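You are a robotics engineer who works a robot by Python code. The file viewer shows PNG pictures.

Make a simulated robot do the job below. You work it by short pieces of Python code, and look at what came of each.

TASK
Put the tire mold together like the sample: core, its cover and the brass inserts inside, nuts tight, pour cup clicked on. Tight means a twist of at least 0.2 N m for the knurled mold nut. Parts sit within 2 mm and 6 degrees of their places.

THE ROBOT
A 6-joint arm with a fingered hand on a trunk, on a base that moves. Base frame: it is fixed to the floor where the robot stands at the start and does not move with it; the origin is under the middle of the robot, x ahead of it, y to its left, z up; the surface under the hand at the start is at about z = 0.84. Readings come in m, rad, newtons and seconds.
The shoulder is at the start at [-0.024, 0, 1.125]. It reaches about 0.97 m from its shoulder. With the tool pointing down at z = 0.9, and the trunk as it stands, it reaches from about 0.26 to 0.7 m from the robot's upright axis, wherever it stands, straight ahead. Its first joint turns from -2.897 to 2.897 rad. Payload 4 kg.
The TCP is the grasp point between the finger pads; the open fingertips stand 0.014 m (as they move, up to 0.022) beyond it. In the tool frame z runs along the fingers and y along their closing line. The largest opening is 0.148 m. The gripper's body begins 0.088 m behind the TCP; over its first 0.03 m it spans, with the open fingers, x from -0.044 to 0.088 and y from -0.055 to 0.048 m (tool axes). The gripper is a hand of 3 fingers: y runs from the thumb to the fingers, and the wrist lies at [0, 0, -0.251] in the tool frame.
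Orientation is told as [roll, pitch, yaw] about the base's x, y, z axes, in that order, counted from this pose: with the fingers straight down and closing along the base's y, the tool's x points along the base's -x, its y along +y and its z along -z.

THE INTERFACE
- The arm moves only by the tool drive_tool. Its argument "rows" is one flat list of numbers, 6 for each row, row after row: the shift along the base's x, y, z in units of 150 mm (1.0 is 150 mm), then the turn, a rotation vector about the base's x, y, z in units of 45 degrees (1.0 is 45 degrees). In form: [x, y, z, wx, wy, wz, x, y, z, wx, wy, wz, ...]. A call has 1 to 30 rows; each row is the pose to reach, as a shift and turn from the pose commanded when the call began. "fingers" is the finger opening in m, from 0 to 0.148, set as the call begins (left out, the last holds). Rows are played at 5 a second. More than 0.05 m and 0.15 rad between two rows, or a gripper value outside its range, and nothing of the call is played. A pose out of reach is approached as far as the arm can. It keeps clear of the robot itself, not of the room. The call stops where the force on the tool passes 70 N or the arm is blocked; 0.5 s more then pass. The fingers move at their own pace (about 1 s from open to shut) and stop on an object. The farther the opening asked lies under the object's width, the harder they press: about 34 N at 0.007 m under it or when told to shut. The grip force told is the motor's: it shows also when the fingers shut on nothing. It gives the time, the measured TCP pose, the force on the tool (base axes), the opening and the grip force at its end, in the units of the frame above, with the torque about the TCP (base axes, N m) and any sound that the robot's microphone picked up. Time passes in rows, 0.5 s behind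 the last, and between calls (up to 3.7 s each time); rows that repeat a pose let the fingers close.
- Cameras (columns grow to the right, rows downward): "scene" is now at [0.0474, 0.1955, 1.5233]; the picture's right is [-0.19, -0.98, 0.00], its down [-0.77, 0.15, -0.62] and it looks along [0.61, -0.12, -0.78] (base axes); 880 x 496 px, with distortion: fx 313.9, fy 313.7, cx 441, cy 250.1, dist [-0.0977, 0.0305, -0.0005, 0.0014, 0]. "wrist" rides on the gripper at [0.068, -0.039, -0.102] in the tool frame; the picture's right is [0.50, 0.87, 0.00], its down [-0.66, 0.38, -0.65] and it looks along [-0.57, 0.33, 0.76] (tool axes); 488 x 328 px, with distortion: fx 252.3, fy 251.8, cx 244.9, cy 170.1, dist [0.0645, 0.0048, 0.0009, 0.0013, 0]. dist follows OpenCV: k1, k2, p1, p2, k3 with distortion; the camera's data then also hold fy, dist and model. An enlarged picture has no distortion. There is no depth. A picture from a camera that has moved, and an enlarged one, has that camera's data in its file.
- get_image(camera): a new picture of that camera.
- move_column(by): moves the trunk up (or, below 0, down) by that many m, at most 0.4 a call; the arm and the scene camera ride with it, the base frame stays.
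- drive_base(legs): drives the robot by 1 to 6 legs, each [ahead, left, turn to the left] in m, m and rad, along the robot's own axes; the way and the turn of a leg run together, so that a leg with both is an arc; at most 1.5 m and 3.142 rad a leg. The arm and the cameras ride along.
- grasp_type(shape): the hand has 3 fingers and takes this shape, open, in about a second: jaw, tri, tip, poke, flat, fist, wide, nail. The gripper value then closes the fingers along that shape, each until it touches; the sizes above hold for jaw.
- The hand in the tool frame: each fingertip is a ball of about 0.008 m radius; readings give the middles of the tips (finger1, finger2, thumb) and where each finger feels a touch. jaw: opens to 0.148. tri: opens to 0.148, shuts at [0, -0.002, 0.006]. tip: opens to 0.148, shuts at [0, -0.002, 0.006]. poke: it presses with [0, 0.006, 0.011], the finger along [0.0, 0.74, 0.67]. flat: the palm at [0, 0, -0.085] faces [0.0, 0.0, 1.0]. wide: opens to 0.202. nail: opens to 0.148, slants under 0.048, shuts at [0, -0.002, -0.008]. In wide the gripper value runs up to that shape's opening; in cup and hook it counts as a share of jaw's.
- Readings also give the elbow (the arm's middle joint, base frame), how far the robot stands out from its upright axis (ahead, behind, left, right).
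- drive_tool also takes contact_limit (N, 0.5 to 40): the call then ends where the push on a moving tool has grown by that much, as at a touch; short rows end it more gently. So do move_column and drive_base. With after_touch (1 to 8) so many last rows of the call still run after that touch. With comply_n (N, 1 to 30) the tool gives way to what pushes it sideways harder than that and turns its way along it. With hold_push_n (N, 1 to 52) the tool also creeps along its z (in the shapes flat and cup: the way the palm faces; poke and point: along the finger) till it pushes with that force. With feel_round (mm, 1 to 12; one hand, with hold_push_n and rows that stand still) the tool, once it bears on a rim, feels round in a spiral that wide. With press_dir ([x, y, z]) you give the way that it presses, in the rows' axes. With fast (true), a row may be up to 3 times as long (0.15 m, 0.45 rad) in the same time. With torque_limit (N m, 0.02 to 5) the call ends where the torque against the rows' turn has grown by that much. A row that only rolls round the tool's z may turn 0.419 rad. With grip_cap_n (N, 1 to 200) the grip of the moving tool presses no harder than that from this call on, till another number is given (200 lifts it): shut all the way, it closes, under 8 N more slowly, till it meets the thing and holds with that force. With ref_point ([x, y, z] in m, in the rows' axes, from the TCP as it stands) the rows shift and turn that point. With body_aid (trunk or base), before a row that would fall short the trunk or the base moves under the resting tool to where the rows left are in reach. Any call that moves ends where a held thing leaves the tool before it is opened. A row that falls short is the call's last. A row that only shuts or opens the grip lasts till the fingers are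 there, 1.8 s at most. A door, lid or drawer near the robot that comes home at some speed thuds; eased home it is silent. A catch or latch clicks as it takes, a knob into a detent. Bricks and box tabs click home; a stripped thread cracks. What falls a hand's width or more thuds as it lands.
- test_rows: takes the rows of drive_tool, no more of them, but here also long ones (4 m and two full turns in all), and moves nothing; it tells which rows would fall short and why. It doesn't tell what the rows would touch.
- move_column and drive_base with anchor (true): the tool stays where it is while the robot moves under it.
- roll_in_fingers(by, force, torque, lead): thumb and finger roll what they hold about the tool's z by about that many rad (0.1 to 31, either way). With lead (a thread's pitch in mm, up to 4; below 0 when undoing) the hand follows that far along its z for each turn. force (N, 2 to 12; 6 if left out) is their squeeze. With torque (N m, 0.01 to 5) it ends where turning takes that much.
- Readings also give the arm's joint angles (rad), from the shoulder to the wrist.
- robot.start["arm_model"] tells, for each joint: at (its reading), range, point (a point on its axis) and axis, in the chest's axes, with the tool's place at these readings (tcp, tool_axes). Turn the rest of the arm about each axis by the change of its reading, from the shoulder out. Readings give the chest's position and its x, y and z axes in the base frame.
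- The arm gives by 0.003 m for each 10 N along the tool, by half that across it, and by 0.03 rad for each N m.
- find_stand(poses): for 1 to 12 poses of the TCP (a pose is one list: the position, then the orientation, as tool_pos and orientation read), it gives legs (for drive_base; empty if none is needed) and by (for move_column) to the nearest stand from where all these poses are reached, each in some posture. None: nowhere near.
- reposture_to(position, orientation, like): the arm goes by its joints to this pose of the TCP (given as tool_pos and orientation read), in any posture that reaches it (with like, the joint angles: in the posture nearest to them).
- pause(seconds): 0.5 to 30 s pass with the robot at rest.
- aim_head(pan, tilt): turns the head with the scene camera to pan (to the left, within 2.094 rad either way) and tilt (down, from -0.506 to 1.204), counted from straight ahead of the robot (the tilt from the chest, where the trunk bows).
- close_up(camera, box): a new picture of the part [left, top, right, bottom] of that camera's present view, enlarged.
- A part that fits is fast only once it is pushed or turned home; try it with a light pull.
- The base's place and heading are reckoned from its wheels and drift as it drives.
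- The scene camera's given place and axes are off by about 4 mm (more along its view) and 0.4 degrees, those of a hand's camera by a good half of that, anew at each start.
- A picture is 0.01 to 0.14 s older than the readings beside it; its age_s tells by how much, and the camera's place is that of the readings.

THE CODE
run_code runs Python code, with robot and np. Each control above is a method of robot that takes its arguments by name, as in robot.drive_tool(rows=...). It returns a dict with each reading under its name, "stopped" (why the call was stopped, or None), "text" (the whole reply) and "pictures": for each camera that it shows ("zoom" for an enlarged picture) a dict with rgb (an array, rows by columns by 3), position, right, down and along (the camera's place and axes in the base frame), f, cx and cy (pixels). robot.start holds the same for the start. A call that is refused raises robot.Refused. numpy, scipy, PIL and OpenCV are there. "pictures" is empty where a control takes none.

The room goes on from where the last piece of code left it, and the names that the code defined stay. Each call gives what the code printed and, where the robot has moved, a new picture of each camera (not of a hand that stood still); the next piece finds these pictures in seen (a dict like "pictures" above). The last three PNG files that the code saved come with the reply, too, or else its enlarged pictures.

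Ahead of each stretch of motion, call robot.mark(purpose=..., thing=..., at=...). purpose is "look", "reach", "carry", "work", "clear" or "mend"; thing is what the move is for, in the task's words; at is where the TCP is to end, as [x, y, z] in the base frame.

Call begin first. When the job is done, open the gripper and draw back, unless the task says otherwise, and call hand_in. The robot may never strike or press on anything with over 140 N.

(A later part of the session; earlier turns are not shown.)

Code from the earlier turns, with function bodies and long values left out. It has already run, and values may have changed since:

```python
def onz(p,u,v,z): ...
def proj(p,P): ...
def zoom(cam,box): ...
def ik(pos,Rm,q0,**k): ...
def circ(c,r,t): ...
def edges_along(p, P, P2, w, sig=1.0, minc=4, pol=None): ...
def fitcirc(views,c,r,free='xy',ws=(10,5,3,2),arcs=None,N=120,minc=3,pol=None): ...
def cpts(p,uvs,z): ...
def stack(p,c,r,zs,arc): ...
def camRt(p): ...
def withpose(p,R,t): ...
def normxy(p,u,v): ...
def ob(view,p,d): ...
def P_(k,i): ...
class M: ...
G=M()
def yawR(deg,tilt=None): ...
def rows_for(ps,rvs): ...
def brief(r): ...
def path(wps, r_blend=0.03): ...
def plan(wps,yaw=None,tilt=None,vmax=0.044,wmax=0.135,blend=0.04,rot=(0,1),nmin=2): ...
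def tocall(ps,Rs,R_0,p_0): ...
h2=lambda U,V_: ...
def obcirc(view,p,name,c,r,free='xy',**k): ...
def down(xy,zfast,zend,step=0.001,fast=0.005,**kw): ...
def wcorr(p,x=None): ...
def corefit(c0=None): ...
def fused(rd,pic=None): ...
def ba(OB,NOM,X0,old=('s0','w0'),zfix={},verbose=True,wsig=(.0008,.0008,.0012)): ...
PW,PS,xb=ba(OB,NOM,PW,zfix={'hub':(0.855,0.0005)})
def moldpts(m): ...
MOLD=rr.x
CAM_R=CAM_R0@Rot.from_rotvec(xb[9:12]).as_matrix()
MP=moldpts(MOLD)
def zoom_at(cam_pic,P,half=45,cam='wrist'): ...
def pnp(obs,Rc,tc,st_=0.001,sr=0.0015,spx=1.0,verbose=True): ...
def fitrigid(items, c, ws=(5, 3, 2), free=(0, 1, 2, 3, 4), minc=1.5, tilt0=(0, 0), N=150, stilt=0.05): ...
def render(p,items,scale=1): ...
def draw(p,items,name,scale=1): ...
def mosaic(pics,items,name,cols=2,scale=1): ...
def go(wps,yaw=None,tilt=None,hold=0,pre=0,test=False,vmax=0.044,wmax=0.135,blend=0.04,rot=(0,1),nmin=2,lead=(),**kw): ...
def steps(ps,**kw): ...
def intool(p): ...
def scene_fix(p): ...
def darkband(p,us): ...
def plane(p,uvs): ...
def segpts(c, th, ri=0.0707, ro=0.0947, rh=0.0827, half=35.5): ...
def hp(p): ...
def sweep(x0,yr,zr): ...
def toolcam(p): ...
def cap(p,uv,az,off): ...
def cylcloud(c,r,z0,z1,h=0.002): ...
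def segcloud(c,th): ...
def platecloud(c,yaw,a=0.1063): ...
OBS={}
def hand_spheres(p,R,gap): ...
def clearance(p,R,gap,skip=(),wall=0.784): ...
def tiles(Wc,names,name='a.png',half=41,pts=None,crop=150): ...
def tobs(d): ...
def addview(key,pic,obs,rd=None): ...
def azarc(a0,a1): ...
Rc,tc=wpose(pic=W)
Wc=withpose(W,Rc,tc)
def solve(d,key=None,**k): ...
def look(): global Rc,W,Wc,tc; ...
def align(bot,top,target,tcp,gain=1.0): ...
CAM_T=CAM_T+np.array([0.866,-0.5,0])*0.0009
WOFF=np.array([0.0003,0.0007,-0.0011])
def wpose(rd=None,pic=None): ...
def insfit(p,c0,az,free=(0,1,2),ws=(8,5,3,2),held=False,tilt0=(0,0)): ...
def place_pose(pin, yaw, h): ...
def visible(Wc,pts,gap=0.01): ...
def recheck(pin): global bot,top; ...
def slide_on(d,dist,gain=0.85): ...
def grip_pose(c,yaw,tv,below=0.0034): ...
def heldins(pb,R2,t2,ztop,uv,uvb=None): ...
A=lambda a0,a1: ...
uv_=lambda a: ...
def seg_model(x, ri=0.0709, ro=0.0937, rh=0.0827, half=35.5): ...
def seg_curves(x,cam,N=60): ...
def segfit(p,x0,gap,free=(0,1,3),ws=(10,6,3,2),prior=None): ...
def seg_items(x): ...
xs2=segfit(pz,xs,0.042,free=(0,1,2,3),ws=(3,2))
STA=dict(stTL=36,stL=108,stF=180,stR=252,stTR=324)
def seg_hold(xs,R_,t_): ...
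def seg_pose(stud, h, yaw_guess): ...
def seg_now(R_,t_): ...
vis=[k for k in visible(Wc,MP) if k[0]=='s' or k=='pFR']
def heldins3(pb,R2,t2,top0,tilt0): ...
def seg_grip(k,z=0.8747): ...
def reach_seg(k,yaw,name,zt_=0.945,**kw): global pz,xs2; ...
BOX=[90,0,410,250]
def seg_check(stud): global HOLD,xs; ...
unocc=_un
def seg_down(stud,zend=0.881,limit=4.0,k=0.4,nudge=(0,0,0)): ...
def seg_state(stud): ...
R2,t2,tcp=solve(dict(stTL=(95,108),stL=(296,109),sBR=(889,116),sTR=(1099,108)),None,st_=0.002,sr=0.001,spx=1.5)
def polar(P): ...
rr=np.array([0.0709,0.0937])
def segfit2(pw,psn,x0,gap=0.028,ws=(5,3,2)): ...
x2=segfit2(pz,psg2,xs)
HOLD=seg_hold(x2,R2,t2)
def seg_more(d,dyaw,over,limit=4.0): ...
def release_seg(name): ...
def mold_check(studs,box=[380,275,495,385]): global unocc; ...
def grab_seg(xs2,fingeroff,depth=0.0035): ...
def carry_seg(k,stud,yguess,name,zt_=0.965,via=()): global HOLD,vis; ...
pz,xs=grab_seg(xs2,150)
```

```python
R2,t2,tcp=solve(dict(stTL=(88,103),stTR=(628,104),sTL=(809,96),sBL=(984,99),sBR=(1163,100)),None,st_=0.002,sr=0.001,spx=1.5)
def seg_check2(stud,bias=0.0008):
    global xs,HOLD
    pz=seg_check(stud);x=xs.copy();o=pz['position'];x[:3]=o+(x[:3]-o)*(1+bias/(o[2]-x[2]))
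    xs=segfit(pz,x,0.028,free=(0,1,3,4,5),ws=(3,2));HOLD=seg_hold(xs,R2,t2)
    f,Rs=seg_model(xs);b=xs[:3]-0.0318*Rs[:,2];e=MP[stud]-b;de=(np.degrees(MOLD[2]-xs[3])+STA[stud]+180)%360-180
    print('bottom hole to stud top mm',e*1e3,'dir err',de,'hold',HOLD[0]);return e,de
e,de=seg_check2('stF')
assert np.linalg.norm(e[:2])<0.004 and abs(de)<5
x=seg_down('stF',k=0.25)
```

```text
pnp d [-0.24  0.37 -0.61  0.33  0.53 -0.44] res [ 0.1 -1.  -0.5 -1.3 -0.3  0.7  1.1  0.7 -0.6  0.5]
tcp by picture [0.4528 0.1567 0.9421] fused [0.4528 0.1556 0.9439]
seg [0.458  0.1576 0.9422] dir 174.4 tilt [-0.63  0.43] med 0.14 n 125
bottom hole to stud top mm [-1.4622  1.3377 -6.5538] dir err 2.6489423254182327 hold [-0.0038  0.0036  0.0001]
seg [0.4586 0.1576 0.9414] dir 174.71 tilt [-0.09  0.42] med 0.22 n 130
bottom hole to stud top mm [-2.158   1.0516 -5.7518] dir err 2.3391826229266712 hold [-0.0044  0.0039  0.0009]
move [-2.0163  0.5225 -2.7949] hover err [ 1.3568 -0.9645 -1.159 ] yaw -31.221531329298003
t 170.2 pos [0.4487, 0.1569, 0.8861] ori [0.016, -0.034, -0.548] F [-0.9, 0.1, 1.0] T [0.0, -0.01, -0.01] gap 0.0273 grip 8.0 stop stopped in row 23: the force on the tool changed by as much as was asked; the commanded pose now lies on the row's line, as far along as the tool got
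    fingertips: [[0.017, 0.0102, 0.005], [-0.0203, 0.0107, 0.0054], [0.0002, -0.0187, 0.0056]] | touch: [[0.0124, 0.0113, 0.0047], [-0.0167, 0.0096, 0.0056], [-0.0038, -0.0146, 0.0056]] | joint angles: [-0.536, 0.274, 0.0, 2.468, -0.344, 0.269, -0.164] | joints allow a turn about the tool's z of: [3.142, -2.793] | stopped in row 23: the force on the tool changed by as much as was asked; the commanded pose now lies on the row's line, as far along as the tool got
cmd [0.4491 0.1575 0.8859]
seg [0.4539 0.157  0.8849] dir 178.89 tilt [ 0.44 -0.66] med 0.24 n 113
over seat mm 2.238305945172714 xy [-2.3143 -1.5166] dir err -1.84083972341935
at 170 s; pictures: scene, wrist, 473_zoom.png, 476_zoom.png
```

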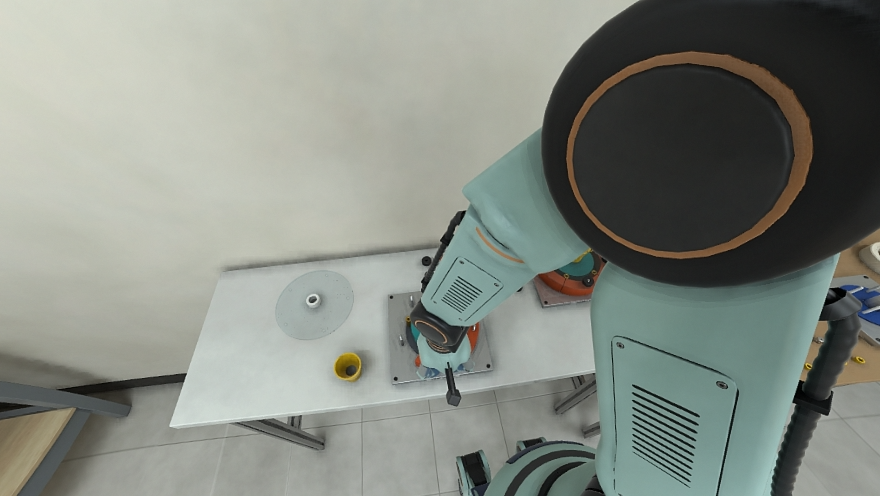

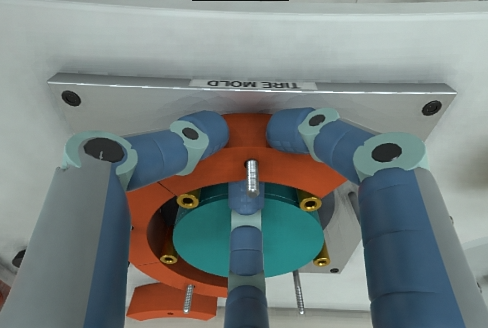

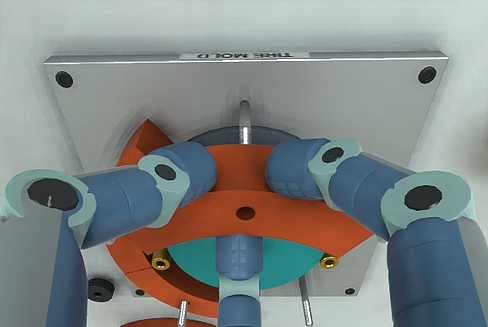

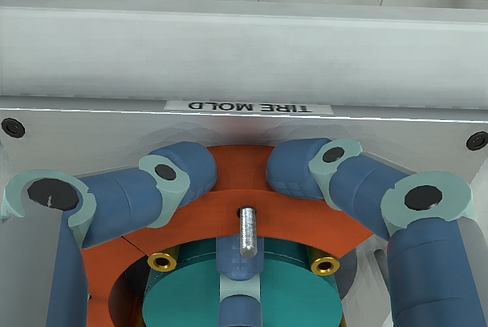

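```python
release_seg('mold segment 3')
reach_seg('seg2',-32.7,'mold segment 4')
mold_check(['stTR','stR','stF'])
```

```text
t 172.1 pos [0.4502, 0.1565, 0.9257] ori [0.019, -0.034, -0.546] F [-0.7, -0.6, -0.2] T [0.0, -0.01, 0.01] gap 0.0316 grip 0.0 stop None
    fingertips: [[0.0212, 0.0124, 0.006], [-0.0212, 0.0123, 0.0063], [-0.0001, -0.024, 0.0063]] | joint angles: [-0.546, 0.154, 0.0, 2.454, -0.236, 0.398, -0.267] | joints allow a turn about the tool's z of: [3.316, -2.618]
    cmd [0.4491 0.1575 0.9259] -31.22 fused-cmd mm [ 0.4 -0.9 -0.4]
(0.016583090960572654, 'wall') (0.016583090960572654, 'wall')
t 174.5 pos [0.7039, 0.0581, 0.8896] ori [-0.001, 0.003, -0.574] F [-0.4, 0.2, -0.1] T [0.01, 0.02, -0.02] gap 0.0417 grip 0.0 stop None
    fingertips: [[0.0249, 0.0138, 0.0062], [-0.0249, 0.0138, 0.0056], [0.0004, -0.0288, 0.0063]] | joint angles: [-0.11, 0.607, 0.0, 1.684, -0.021, 0.719, -0.874] | joints allow a turn about the tool's z of: [3.84, -2.094]
    cmd [0.7032 0.0586 0.8891] -32.7 n 11 fused-cmd mm [ 0.7 -0.7  0.9]
seg [0.7075 0.0585 0.872 ] dir 177.1 tilt [0. 0.] med 0.34 n 145
seg [0.707  0.0585 0.8728] dir 177.09 tilt [0. 0.] med 0.18 n 144
knob off [1.3879 0.8109]
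at 175 s; pictures: scene, wrist, b.png, c.png
```

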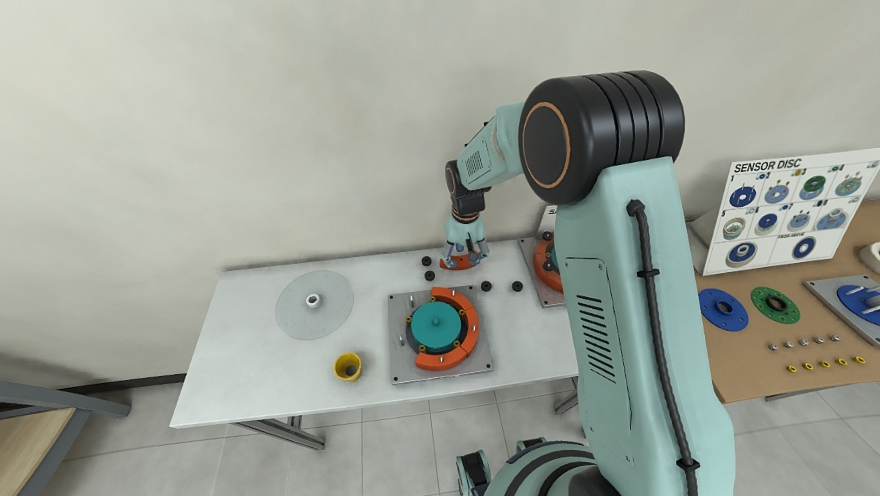

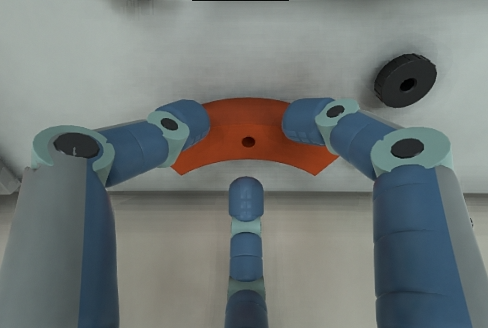

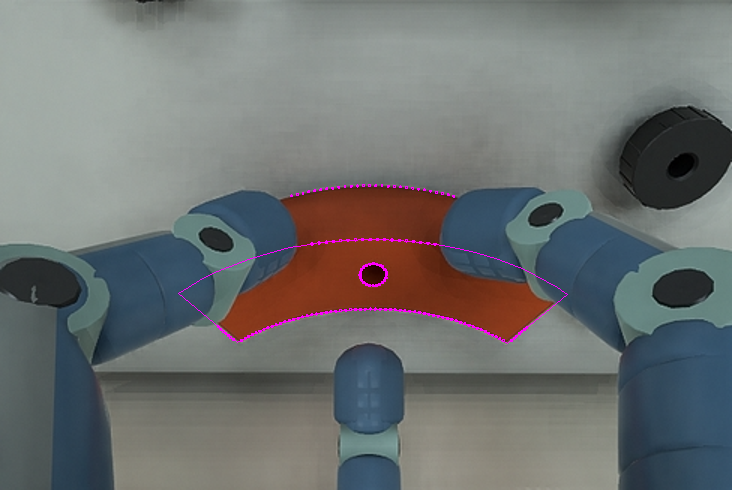

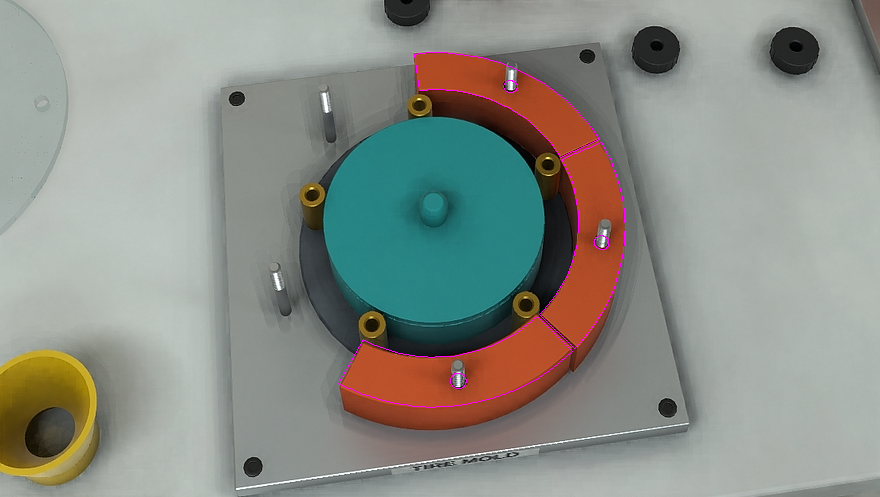

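```python
pz,xs=grab_seg(xs2,150,depth=0.004)
carry_seg('seg2','stL',-105,'mold segment 4')
```

```text
d [ -2.1515  -0.0279 -14.3803] yaw -32.91158047002733
t 175.8 pos [0.7007, 0.0568, 0.8754] ori [-0.001, 0.001, -0.574] F [1.4, -0.2, 0.8] T [0.03, 0.03, 0.02] gap 0.0417 grip 0.1 stop None
    fingertips: [[0.0249, 0.0138, 0.0062], [-0.0249, 0.0138, 0.0056], [0.0004, -0.0288, 0.0063]] | joint angles: [-0.11, 0.628, 0.0, 1.698, -0.023, 0.682, -0.873] | joints allow a turn about the tool's z of: [3.84, -2.094]
    cmd [0.7011 0.0586 0.8747] -32.91 n 4 fused-cmd mm [-0.2 -1.4  0.8]
t 177.3 pos [0.7007, 0.0573, 0.8754] ori [-0.001, 0.001, -0.574] F [0.2, -0.1, 0.6] T [0.0, 0.02, -0.02] gap 0.0265 grip 7.7 stop None
    mean force: [-0.32, -0.01, 0.17] | fingertips: [[0.0158, 0.0084, 0.005], [-0.0202, 0.0107, 0.0064], [0.0004, -0.0192, 0.0057]] | touch: [[0.0103, 0.0103, 0.0051], [-0.0155, 0.0094, 0.0059], [-0.0042, -0.015, 0.0054]] | joint angles: [-0.112, 0.628, 0.0, 1.698, -0.023, 0.682, -0.873] | joints allow a turn about the tool's z of: [3.84, -2.094]
    cmd [0.7011 0.0586 0.8747] -32.91 fused-cmd mm [-0.2 -0.6  0.8]
seg [0.7064 0.0579 0.8728] dir 177.75 tilt [0. 0.] med 0.37 n 129
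seg [0.7068 0.0579 0.8729] dir 177.78 tilt [0.14 2.61] med 0.28 n 127
[-0.0052  0.0026  0.0014] [0.516  0.2392 0.9449] -105.52509155682503 [-0.0437 -0.0111  0.    ]
t 180.7 pos [0.5159, 0.2394, 0.9469] ori [0.018, -0.039, -1.848] F [0.4, 0.9, -0.4] T [-0.02, 0.01, 0.01] gap 0.0272 grip 8.4 stop None
    fingertips: [[0.0155, 0.009, 0.006], [-0.0206, 0.0125, 0.0064], [-0.0005, -0.0181, 0.0036]] | touch: [[0.0096, 0.0109, 0.0057], [-0.0162, 0.0091, 0.0057], [-0.005, -0.0139, 0.0044]] | joint angles: [-0.648, 0.314, 0.0, 2.084, -0.192, 0.665, 1.072] | joints allow a turn about the tool's z of: [1.92, -4.014]
    cmd [0.516  0.2392 0.9449] -105.53 n 16 fused-cmd mm [-0.4 -0.   1.4]
['stTL', 'stF', 'stR', 'stTR', 'sTL', 'sBL', 'sBR', 'sTR']
at 181 s; pictures: scene, wrist, a.png
```

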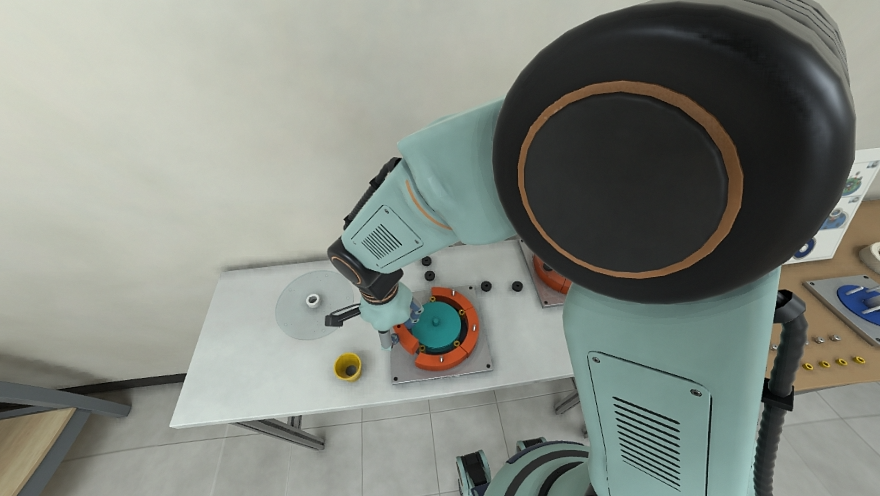

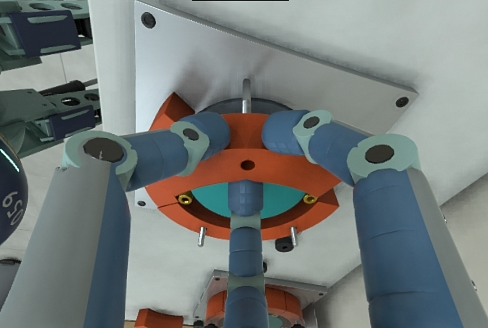

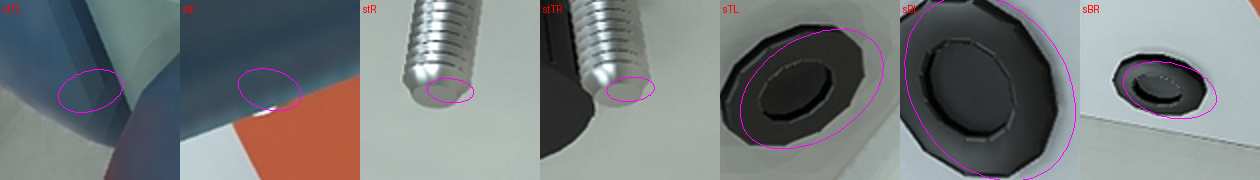

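```python
R2,t2,tcp=solve(dict(stR=(435,95),stTR=(617,94),sTL=(796,91),sBL=(970,88),sBR=(1157,89)),None,st_=0.002,sr=0.001,spx=1.5)
e,de=seg_check2('stL',bias=0.0005)
assert np.linalg.norm(e[:2])<0.004 and abs(de)<5
x=seg_down('stL',k=0.3)
```

```text
pnp d [ 1.1   0.14 -0.25  0.16  0.24  0.53] res [ 0.4 -1.   0.1 -0.9  0.4  0.4 -0.6  0.2  0.   1.3]
tcp by picture [0.5168 0.2392 0.9448] fused [0.5154 0.2384 0.9462]
seg [0.5181 0.2333 0.9444] dir 102.68 tilt [0.27 1.13] med 0.14 n 115
bottom hole to stud top mm [-0.1184  0.7281 -8.8112] dir err 2.366938986109261 hold [-0.0054  0.0028  0.0007]
seg [0.5182 0.2329 0.9439] dir 102.98 tilt [0.39 0.75] med 0.18 n 115
bottom hole to stud top mm [-0.4404  1.0818 -8.3081] dir err 2.0731093654942185 hold [-0.0057  0.003   0.0012]
move [-0.9211  1.0449 -5.3664] hover err [ 0.5882 -0.6857  1.0356] yaw -103.46617541085517
t 183.6 pos [0.5149, 0.2403, 0.9181] ori [0.037, -0.044, -1.811] F [0.2, 0.1, -0.7] T [0.07, 0.01, 0.01] gap 0.0279 grip 8.2 stop stopped in row 12: the force on the tool changed by as much as was asked; the commanded pose now lies on the row's line, as far along as the tool got
    fingertips: [[0.0159, 0.0085, 0.005], [-0.0196, 0.0119, 0.0044], [-0.0004, -0.0178, 0.005]] | touch: [[0.0097, 0.0098, 0.005], [-0.0158, 0.0087, 0.0057], [-0.0043, -0.0142, 0.005]] | joint angles: [-0.658, 0.372, 0.0, 2.103, -0.25, 0.586, 1.101] | joints allow a turn about the tool's z of: [1.92, -4.014] | stopped in row 12: the force on the tool changed by as much as was asked; the commanded pose now lies on the row's line, as far along as the tool got
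cmd [0.515  0.2403 0.9177]
seg [0.5168 0.2351 0.9163] dir 106.41 tilt [-0.06  0.41] med 0.21 n 124
over seat mm 33.59070862017577 xy [-0.5415  0.9175] dir err -1.356703355634295
at 184 s; pictures: scene, wrist, 498_zoom.png, 501_zoom.png
```

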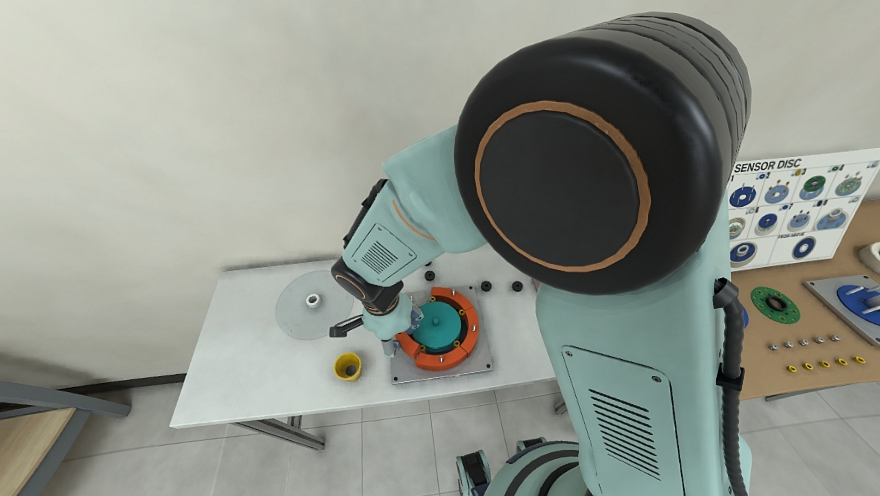

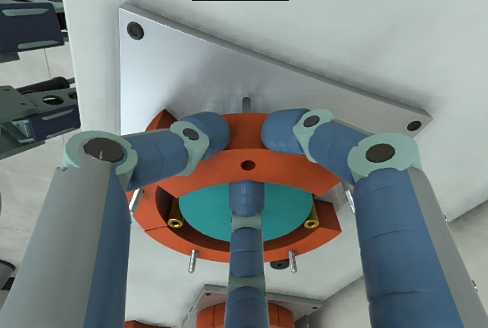

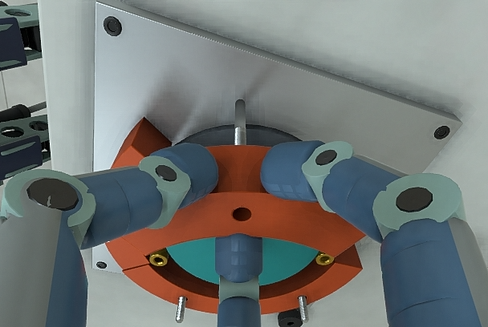

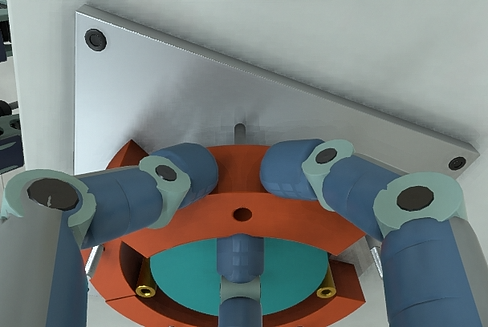

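```python
tiles(Wc,['stR','stTR','sTL','sBL'],crop=90)
def scene_pose(box,names):
    p=withpose(zoom('scene',box),*PS['s1']);o=[]
    for k in names:
        if k[:2]!='st':
            x,e,n=fitcirc(p,MP[k],0.0045,'xy',ws=(4,2))
            if n>90 and e<1.0: o.append((p,proj(p,x[:3])[0],MP[k]))
    return withpose(p,*pnp(o,*PS['s1'],st_=0.0007,sr=0.0003)) if o else p
psg2=scene_pose([375,280,500,390],['sBL','sBR','sTR'])
draw(psg2,seg_items(x),'c.png',1)
```

```text
pnp d [-0.14 -0.06  0.03 -0.01  0.02 -0.01] res [-0.2 -0.1  0.2  0.1  0.  -0. ]
at 184 s; pictures: a.png, c.png
```

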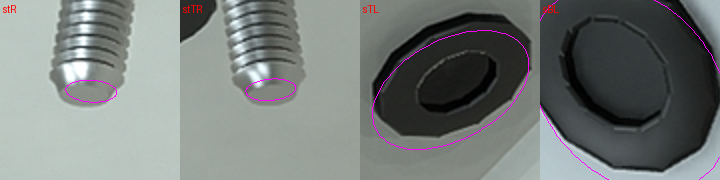

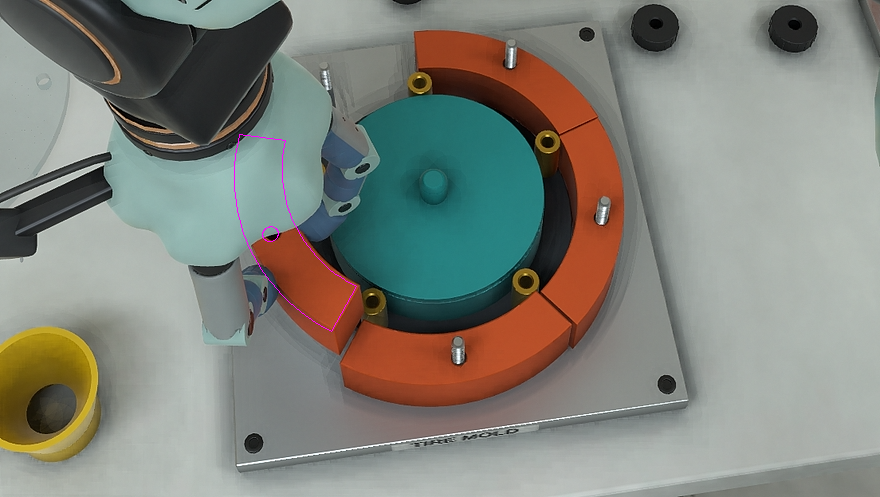

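```python
R2,t2,tcp=solve(dict(stR=(86,94),stTR=(271,94),sTL=(457,83),sBL=(615,73)),None,st_=0.002,sr=0.001,spx=1.5)
pz=seg_check('stL')
x2=segfit2(pz,psg2,xs);f,Rs=seg_model(x2);b=x2[:3]-0.0318*Rs[:,2];e=MP['stL']-b;de=(np.degrees(MOLD[2]-x2[3])+STA['stL']+180)%360-180
print(e*1e3,'dir err',de,seg_hold(x2,R2,t2)[0])
print('held bottom corners',polar(f(rr,np.array([35.5,35.5]),-0.0318)),polar(f(rr,np.array([-35.5,-35.5]),-0.0318)))
print('neighbour corners',polar(np.array([onz(psg2,357,331,0.8827),onz(psg2,341,364,0.8827)])))
```

```text
pnp d [ 0.52 -0.87 -0.61  0.21 -0.08 -0.13] res [-0.3  0.1 -0.2 -0.8  0.4  0.4 -0.   0.1]
tcp by picture [0.5156 0.2403 0.9161] fused [0.5147 0.2405 0.9178]
seg [0.5173 0.2342 0.9157] dir 106.39 tilt [-0.05  0.41] med 0.21 n 124
bottom hole to stud top mm [ 0.2467 -0.0336 19.9715] dir err -1.3387157893538983 hold [-0.0055  0.0031  0.0008]
seg2 [0.5177 0.2338 0.9152] dir 106.39 tilt [-0.42  0.4 ] med 0.23 [np.int64(124), np.int64(102)]
[-0.0703  0.5482 20.4341] dir err -1.343494751550935 [-0.0057  0.0035  0.0013]
held bottom corners [[ 69.3622 143.8746 883.8903]
 [ 92.1597 144.1142 883.9123]] [[ 71.5255  72.3664 883.1686]
 [ 94.3188  72.7237 882.9584]]
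neighbour corners [[ 78.3128 145.0043 882.7   ]
 [ 94.9366 145.6325 882.7   ]]
at 184 s; pictures: 508_zoom.png
```

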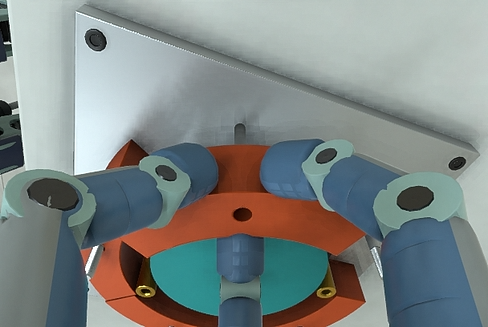

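```python
HOLD=seg_hold(x2,R2,t2)
seg_more([0.0,0.0004],-1.5,x2[2]-0.8827)
x=seg_state('stL')
```

```text
t 187.6 pos [0.5151, 0.2399, 0.8855] ori [0.038, -0.044, -1.835] F [-0.7, 0.8, 0.0] T [0.0, -0.02, 0.0] gap 0.0274 grip 7.9 stop stopped in row 17: the force on the tool changed by as much as was asked; the commanded pose now lies on the row's line, as far along as the tool got
    fingertips: [[0.015, 0.0075, 0.005], [-0.0212, 0.0122, 0.0051], [-0.0004, -0.0178, 0.005]] | touch: [[0.0105, 0.01, 0.0045], [-0.0172, 0.0105, 0.0052], [-0.005, -0.0137, 0.005]] | joint angles: [-0.653, 0.445, 0.0, 2.107, -0.283, 0.513, 1.157] | joints allow a turn about the tool's z of: [1.745, -4.189] | stopped in row 17: the force on the tool changed by as much as was asked; the commanded pose now lies on the row's line, as far along as the tool got
cmd [0.515  0.2407 0.8856]
seg [0.517  0.2352 0.8842] dir 104.32 tilt [-0.17  0.32] med 0.32 n 119
over seat mm 1.500241863820806 xy [-0.3731  1.0437] dir err 0.7332590566814474
at 188 s; pictures: scene, wrist, 511_zoom.png
```

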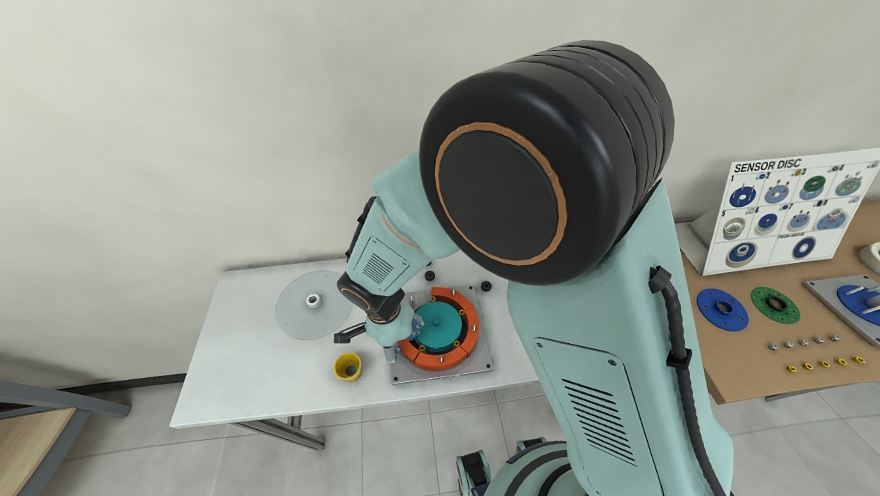

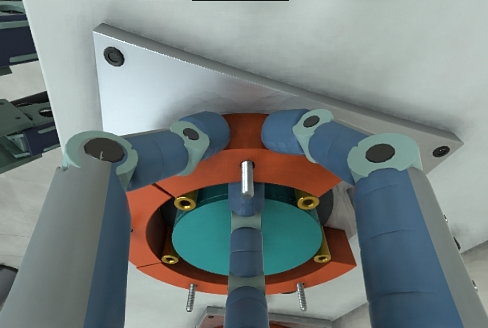

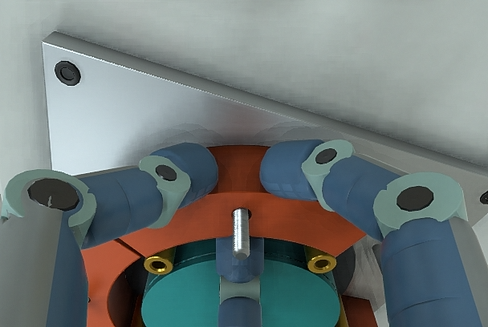

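```python
release_seg('mold segment 4')
reach_seg('seg5',-84.4,'mold segment 5')
mold_check(['stTR','stR','stF','stL'])
```

```text
t 189.4 pos [0.5153, 0.2398, 0.9267] ori [0.036, -0.043, -1.835] F [-0.5, -0.2, 0.8] T [-0.02, 0.01, 0.02] gap 0.0316 grip 0.0 stop None
    fingertips: [[0.0199, 0.0121, 0.0064], [-0.0217, 0.0121, 0.0055], [-0.0003, -0.0242, 0.0061]] | joint angles: [-0.658, 0.353, 0.0, 2.101, -0.241, 0.607, 1.115] | joints allow a turn about the tool's z of: [1.92, -4.014]
    cmd [0.515  0.2407 0.9256] -104.97 fused-cmd mm [-0.2 -0.7  0.6]
(0.027248472502760523, 'studs') (0.05779935945063684, 'nut5')
t 194.2 pos [0.4679, -0.3643, 0.8888] ori [-0.003, -0.001, -1.48] F [-0.2, 0.2, 0.1] T [-0.01, -0.01, -0.02] gap 0.0422 grip 0.0 stop None
    fingertips: [[0.025, 0.0151, 0.0062], [-0.0252, 0.0143, 0.006], [-0.0008, -0.0293, 0.0055]] | joint angles: [0.892, 0.536, 0.0, 1.941, 0.182, 0.592, -1.131] | joints allow a turn about the tool's z of: [4.014, -1.745]
    cmd [ 0.4673 -0.3636  0.8891] -84.4 n 22 fused-cmd mm [ 0.  -0.3 -0.2]
seg [ 0.467  -0.3588  0.872 ] dir -114.03 tilt [0. 0.] med 0.4 n 207
seg [ 0.467  -0.3592  0.871 ] dir -114.31 tilt [0. 0.] med 0.13 n 213
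knob off [ 1.0821 -0.8723]
at 194 s; pictures: scene, wrist, b.png, c.png
```

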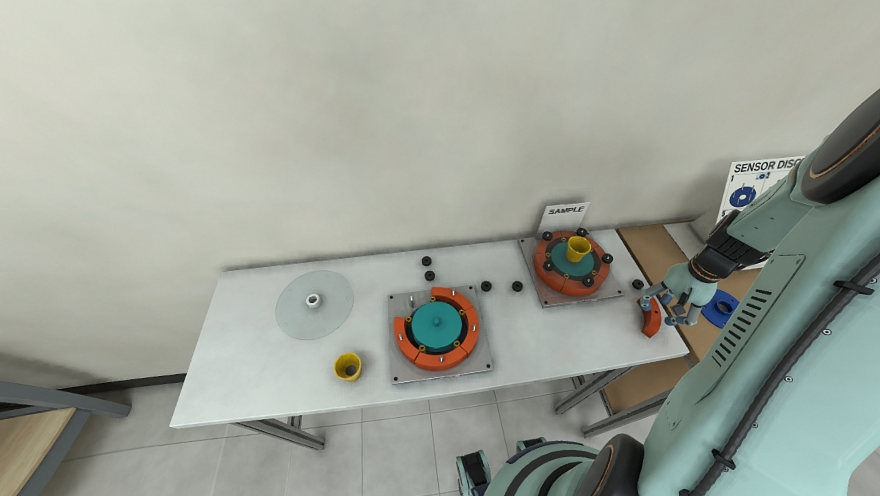

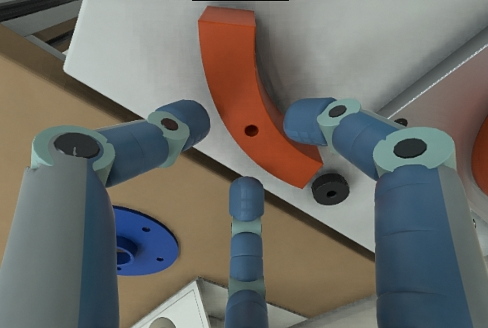

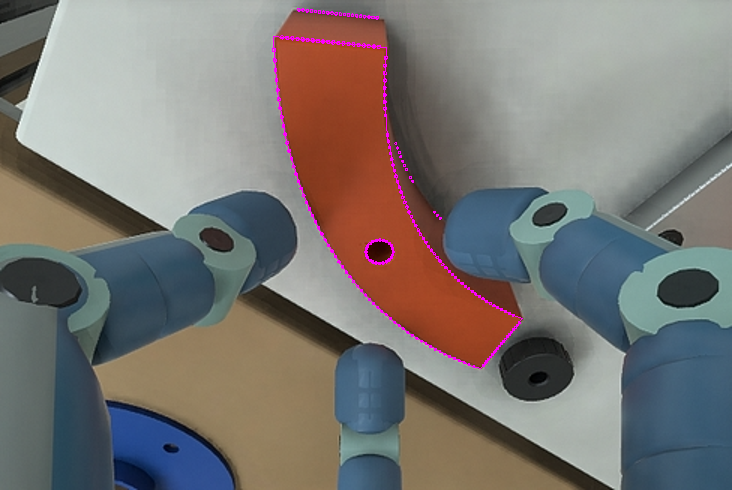

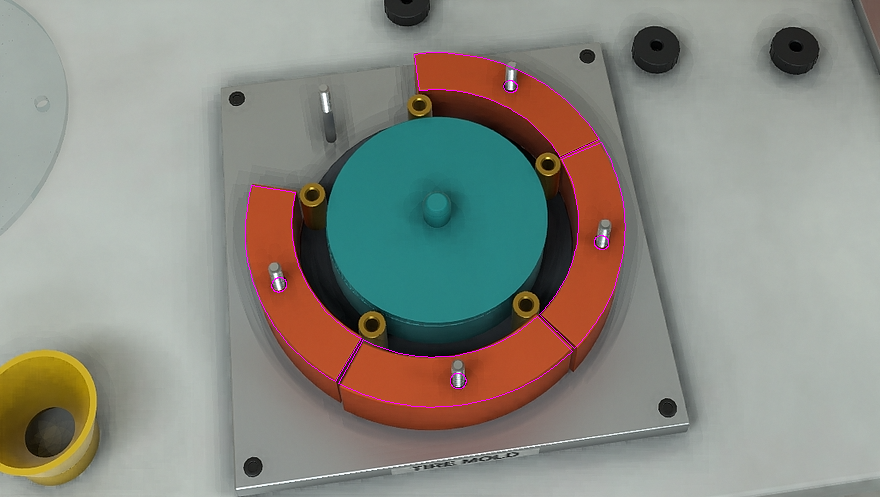

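```python
BOX=[130,0,400,250]
pz,xs=grab_seg(xs2,30,depth=0.003)
HOLD=seg_hold(xs,Rc,tc)
T,yw,rv=seg_pose('stTL',0.007,63);print(yw,len(plan([[*G.p[:2],0.965],[*T[:2],0.965],T],yw,rv,0.04,0.147,0.03,(0.06,0.98))[0]))
assert np.linalg.norm(xs[4:])<0.07 and 0.022<G.last['finger_gap']<0.034
T=T-WOFF;p0=G.p.copy()
robot.mark(purpose='carry',thing='mold segment 5',at=[float(T[0]),float(T[1]),0.887])
r=go([[*G.p[:2],0.965],[*T[:2],0.965],T],yaw=yw,tilt=rv,lead=[p0+[0,0,0.003]],vmax=0.04,wmax=0.147,blend=0.03,hold=1,rot=(0.06,0.98))
del OBS['seg5'];OBS['gstTL']=segcloud([*MP['stTL'][:2],0.8827],33)
look();tiles(Wc,['sTL','ipT','ipR','ipFL','cknob','stTR'],crop=110)
```

```text
d [ -2.8871  -0.4226 -14.5191] yaw -84.31420754353341
t 195.2 pos [0.4645, -0.3646, 0.8746] ori [-0.003, -0.001, -1.482] F [0.6, -0.2, -0.6] T [-0.01, -0.04, -0.02] gap 0.0422 grip 0.1 stop None
    fingertips: [[0.025, 0.0151, 0.0062], [-0.0252, 0.0143, 0.006], [-0.0008, -0.0293, 0.0055]] | joint angles: [0.894, 0.567, 0.0, 1.944, 0.192, 0.557, -1.147] | joints allow a turn about the tool's z of: [4.189, -1.745]
    cmd [ 0.4644 -0.364   0.8746] -84.31 n 4 fused-cmd mm [ 0.2 -0.7 -0.3]
t 196.7 pos [0.4645, -0.3645, 0.8747] ori [-0.003, -0.001, -1.482] F [0.5, 0.5, 0.2] T [0.02, 0.03, -0.02] gap 0.027 grip 7.3 stop None
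    mean force: [0.0, 0.01, 0.23] | fingertips: [[0.0183, 0.0118, 0.0061], [-0.0167, 0.0079, 0.0051], [-0.0002, -0.0183, 0.0051]] | touch: [[0.0155, 0.009, 0.0056], [-0.0108, 0.0096, 0.0059], [0.0037, -0.0155, 0.0051]] | joint angles: [0.894, 0.565, 0.0, 1.944, 0.192, 0.557, -1.147] | joints allow a turn about the tool's z of: [4.189, -1.745]
    cmd [ 0.4644 -0.364   0.8746] -84.31 fused-cmd mm [ 0.4 -0.9  0.2]
seg [ 0.4678 -0.361   0.871 ] dir -115.81 tilt [0. 0.] med 0.5 n 182
seg [ 0.4675 -0.3605  0.8721] dir -115.83 tilt [-1.19  0.49] med 0.14 n 181
64.05396427276776 26
t 202.5 pos [0.6126, 0.2012, 0.9434] ori [0.007, 0.016, 1.117] F [-0.4, 0.5, -1.2] T [0.04, -0.02, -0.02] gap 0.027 grip 7.9 stop None
    fingertips: [[0.0202, 0.0111, 0.0053], [-0.0165, 0.0088, 0.005], [-0.0002, -0.0183, 0.0051]] | touch: [[0.0169, 0.0098, 0.0062], [-0.0105, 0.0108, 0.0049], [0.004, -0.0149, 0.0051]] | joint angles: [-0.442, 0.431, 0.0, 1.852, -0.087, 0.757, -2.185] | joints allow a turn about the tool's z of: [5.061, -0.698]
    cmd [0.6117 0.201  0.9449] 64.05 n 28 fused-cmd mm [ 0.6  0.3 -1.5]
at 203 s; pictures: scene, wrist, a.png
```

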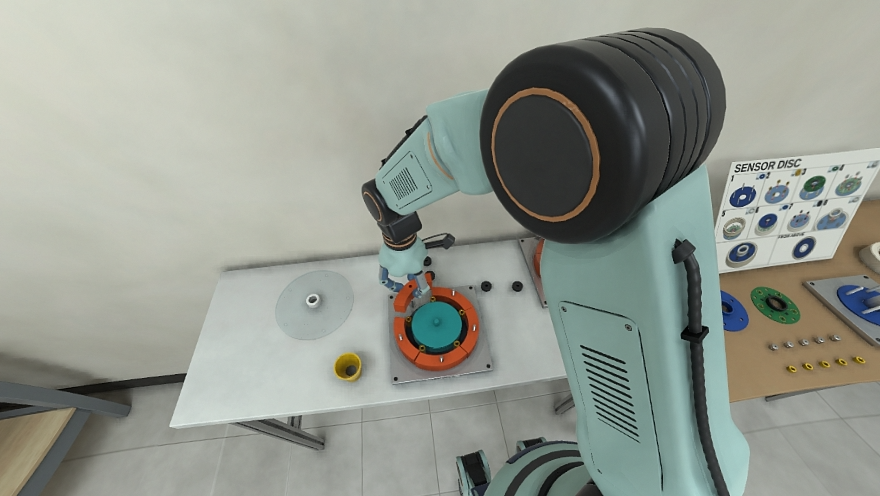

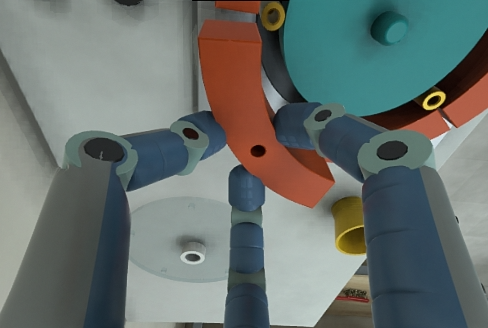

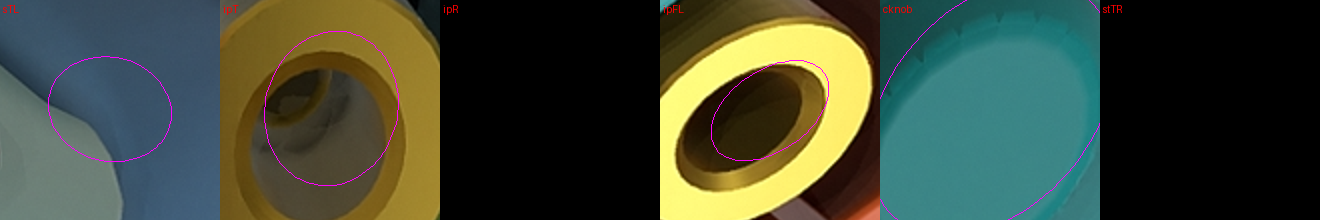

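```python
psg2=scene_pose([375,270,500,390],['sBL','sBR','sTR'])
for k in('pT','pFL','pR','pFR','pL'):
    q=fitcirc(psg2,[*MP[k][:2],0.8818],0.003,'xy',ws=(4,2));print(k,(q[0][:2]-MP[k][:2])*1e3,q[1]);MP['i'+k]=np.r_[q[0][:2],0.8826]
kn=fitcirc(psg2,MP['cknob'],0.005,'xy',ws=(6,4,2),minc=0.5);MP['cknob']=kn[0][:3];print('knob',(kn[0][:2]-MOLD[:2])*1e3)
o=tobs(dict(ipT=(320,140),ipFL=(750,129)));o=[(p,uv,MP[k]) for (p,uv,X),k in zip(o,('ipT','ipFL'))]
pk=withpose(zoom_at(Wc,MP['cknob'],45),Rc,tc);kq=fitcirc(pk,MP['cknob'],0.005,'xy',ws=(25,12,6,3),minc=0.5);print(kq)
o.append((pk,proj(pk,kq[0][:3])[0],MP['cknob']))
R2,t2=pnp(o,Rc,tc,st_=0.0012,sr=0.001,spx=2.5);tcp=t2-R2@CAM_R.T@CAM_T;print(tcp)
pz=seg_check('stTL')
x2=segfit2(pz,psg2,xs);f,Rs=seg_model(x2);b=x2[:3]-0.0318*Rs[:,2];e=MP['stTL']-b;de=(np.degrees(MOLD[2]-x2[3])+STA['stTL']+180)%360-180
print(e*1e3,'dir err',de,seg_hold(x2,R2,t2)[0])
mosaic([pk],[[('circ',kq[0][:3],0.005)]],'b.png',cols=1)
draw(psg2,seg_items(x2),'c.png',1)
```

```text
pnp d [-0.1  -0.07  0.03 -0.01  0.01 -0.01] res [-0.2 -0.1  0.3  0.1  0.   0. ]
pT [-0.0471  0.3085] 0.3249072374773436
pFL [-0.0615 -0.2658] 0.40305272033321216
pR [ 0.3633 -0.4654] 0.30210100604187984
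pFR [-0.4369 -0.0345] 0.4837815235522351
pL [0.0179 0.0382] 0.1474214725045422
knob [ 0.6785 -0.9335]
(array([0.5399, 0.1545, 0.8944, 0.005 ]), 0.9788064594034386, 95)
pnp d [-0.32 -1.25  0.11 -0.19  0.06  0.24] res [-0.6 -0.7  1.4 -1.9 -0.4  2. ]
[0.6123 0.2007 0.9424]
seg [0.6077 0.1979 0.9412] dir 35.61 tilt [ 0.43 -1.38] med 0.12 n 149
bottom hole to stud top mm [-0.318   1.2864 -5.5866] dir err -2.558501113669621 hold [0.0045 0.0029 0.0013]
seg2 [0.6077 0.1979 0.9411] dir 35.6 tilt [ 0.33 -1.2 ] med 0.15 [np.int64(150), np.int64(180)]
[-0.224   1.2889 -5.5133] dir err -2.5457998673344093 [0.0045 0.0029 0.0013]
at 203 s; pictures: b.png, c.png
```

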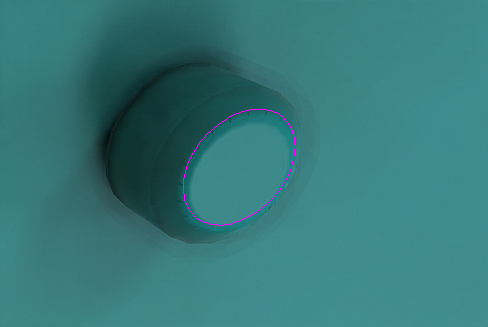

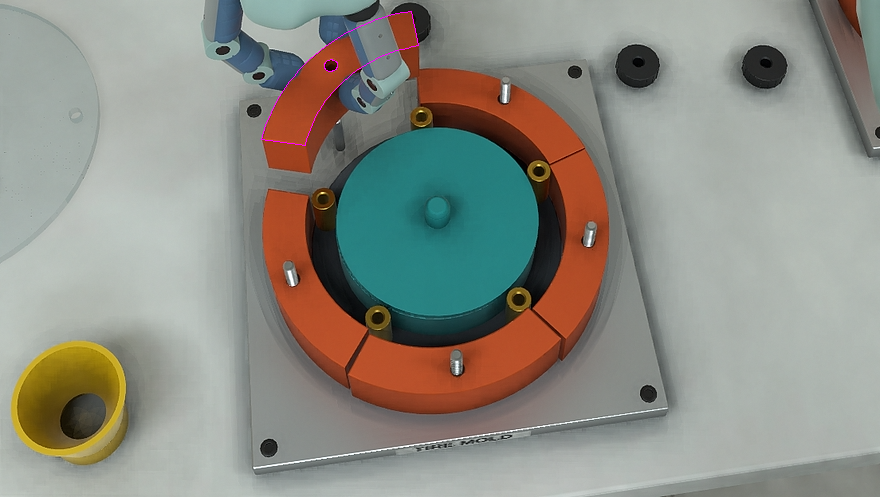

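```python
HOLD=seg_hold(x2,R2,t2)
x=seg_down('stTL',k=0.3)
```

```text
move [ 0.6696  0.9855 -2.6179] hover err [ 0.2701 -0.9467 -1.4134] yaw 61.51426270730827
t 207.8 pos [0.6135, 0.2026, 0.8869] ori [0.024, 0.033, 1.069] F [0.7, 0.9, 1.1] T [-0.05, 0.02, 0.01] gap 0.0267 grip 8.2 stop stopped in row 23: the force on the tool changed by as much as was asked; the commanded pose now lies on the row's line, as far along as the tool got
    fingertips: [[0.0202, 0.0111, 0.0053], [-0.0165, 0.0088, 0.005], [-0.0002, -0.0183, 0.0051]] | touch: [[0.0178, 0.0099, 0.0061], [-0.0107, 0.0102, 0.0052], [0.0041, -0.0149, 0.0048]] | joint angles: [-0.435, 0.552, 0.0, 1.841, -0.091, 0.672, -2.136] | joints allow a turn about the tool's z of: [5.061, -0.873] | stopped in row 23: the force on the tool changed by as much as was asked; the commanded pose now lies on the row's line, as far along as the tool got
cmd [0.6124 0.2019 0.8867]
seg [0.6087 0.2008 0.8849] dir 32.61 tilt [-1.01  0.52] med 0.18 n 132
over seat mm 2.2363557553053415 xy [0.5687 1.4147] dir err 0.4436340669776655
at 208 s; pictures: scene, wrist, 537_zoom.png
```

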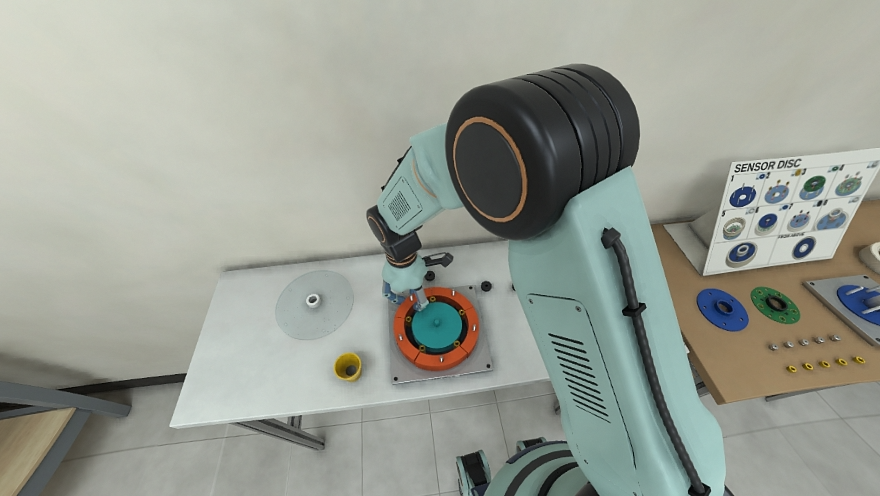

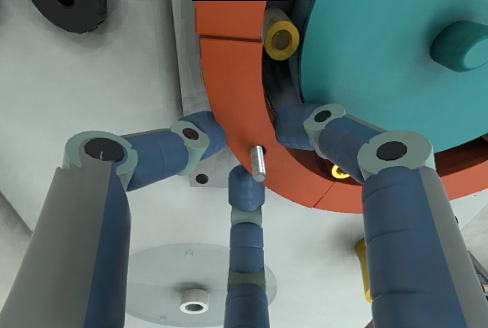

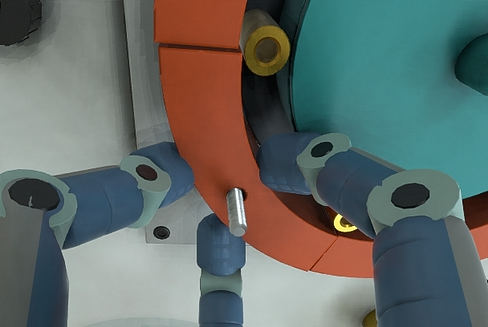

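```python
L0=P_('s0',4);L1=withpose(zoom('scene',[268,262,362,346]),*PS['s1']);L2=withpose(zoom('scene',[288,282,340,318]),*PS['s1'])
c,r_=cpts(L0,[(307,230),(358,188),(393,212),(345,253)],0.857)
col=fitcirc([L0,L2],c,r_,'xyzr',ws=(8,5,3,2));print('collar top',col)
ci=fitcirc([L0,L2],col[0][:3],0.0095,'r',ws=(8,4,2));print('collar inner',ci)
cb=fitcirc([L0,L2],col[0][:3]-[0,0,.012],col[0][3],'z',ws=(8,4,2),arcs=[[(150,260)]]*2);print('collar foot',cb)
lt=fitcirc([L0,L1],[*col[0][:2],0.845],0.098,'zr',ws=(10,5,2),arcs=[[(-40,90)]]*2,minc=1);print('lid top far edge',lt)
lb=fitcirc([L0,L1],[*col[0][:2],0.8402],0.098,'zr',ws=(10,5,2),arcs=[[(150,270)]]*2,minc=1);print('lid bottom near edge',lb)
hs=np.array([onz(L0,u,v,0.8427) for u,v in[(444,91),(586,220),(421,405),(164,374),(197,176)]]);d=hs[:,:2]-col[0][:2]
print(np.linalg.norm(d,axis=1),np.degrees(np.arctan2(d[:,1],d[:,0]))%72,hs[:,:2].mean(0))
draw(L1,[('circ',col[0][:3],col[0][3]),('circ',lt[0][:3],lt[0][3])],'a.png');draw(L2,[],'b.png')
```

```text
collar top (array([0.6661, 0.4378, 0.8581, 0.0159]), 0.15675303151124095, 236)
collar inner (array([0.6661, 0.4378, 0.8581, 0.0098]), 0.8004274554392499, 208)
collar foot (array([0.6661, 0.4378, 0.8448, 0.0159]), 0.09684288144420089, 72)
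lid top far edge (array([0.6661, 0.4378, 0.8447, 0.0964]), 0.3018828557347998, 86)
lid bottom near edge (array([0.6661, 0.4378, 0.8383, 0.0965]), 0.09118006202126219, 80)
[0.0818 0.083  0.0838 0.083  0.0812] [52.5122 52.3426 53.1348 53.8506 53.378 ] [0.665  0.4373]
at 208 s; pictures: a.png, b.png
```

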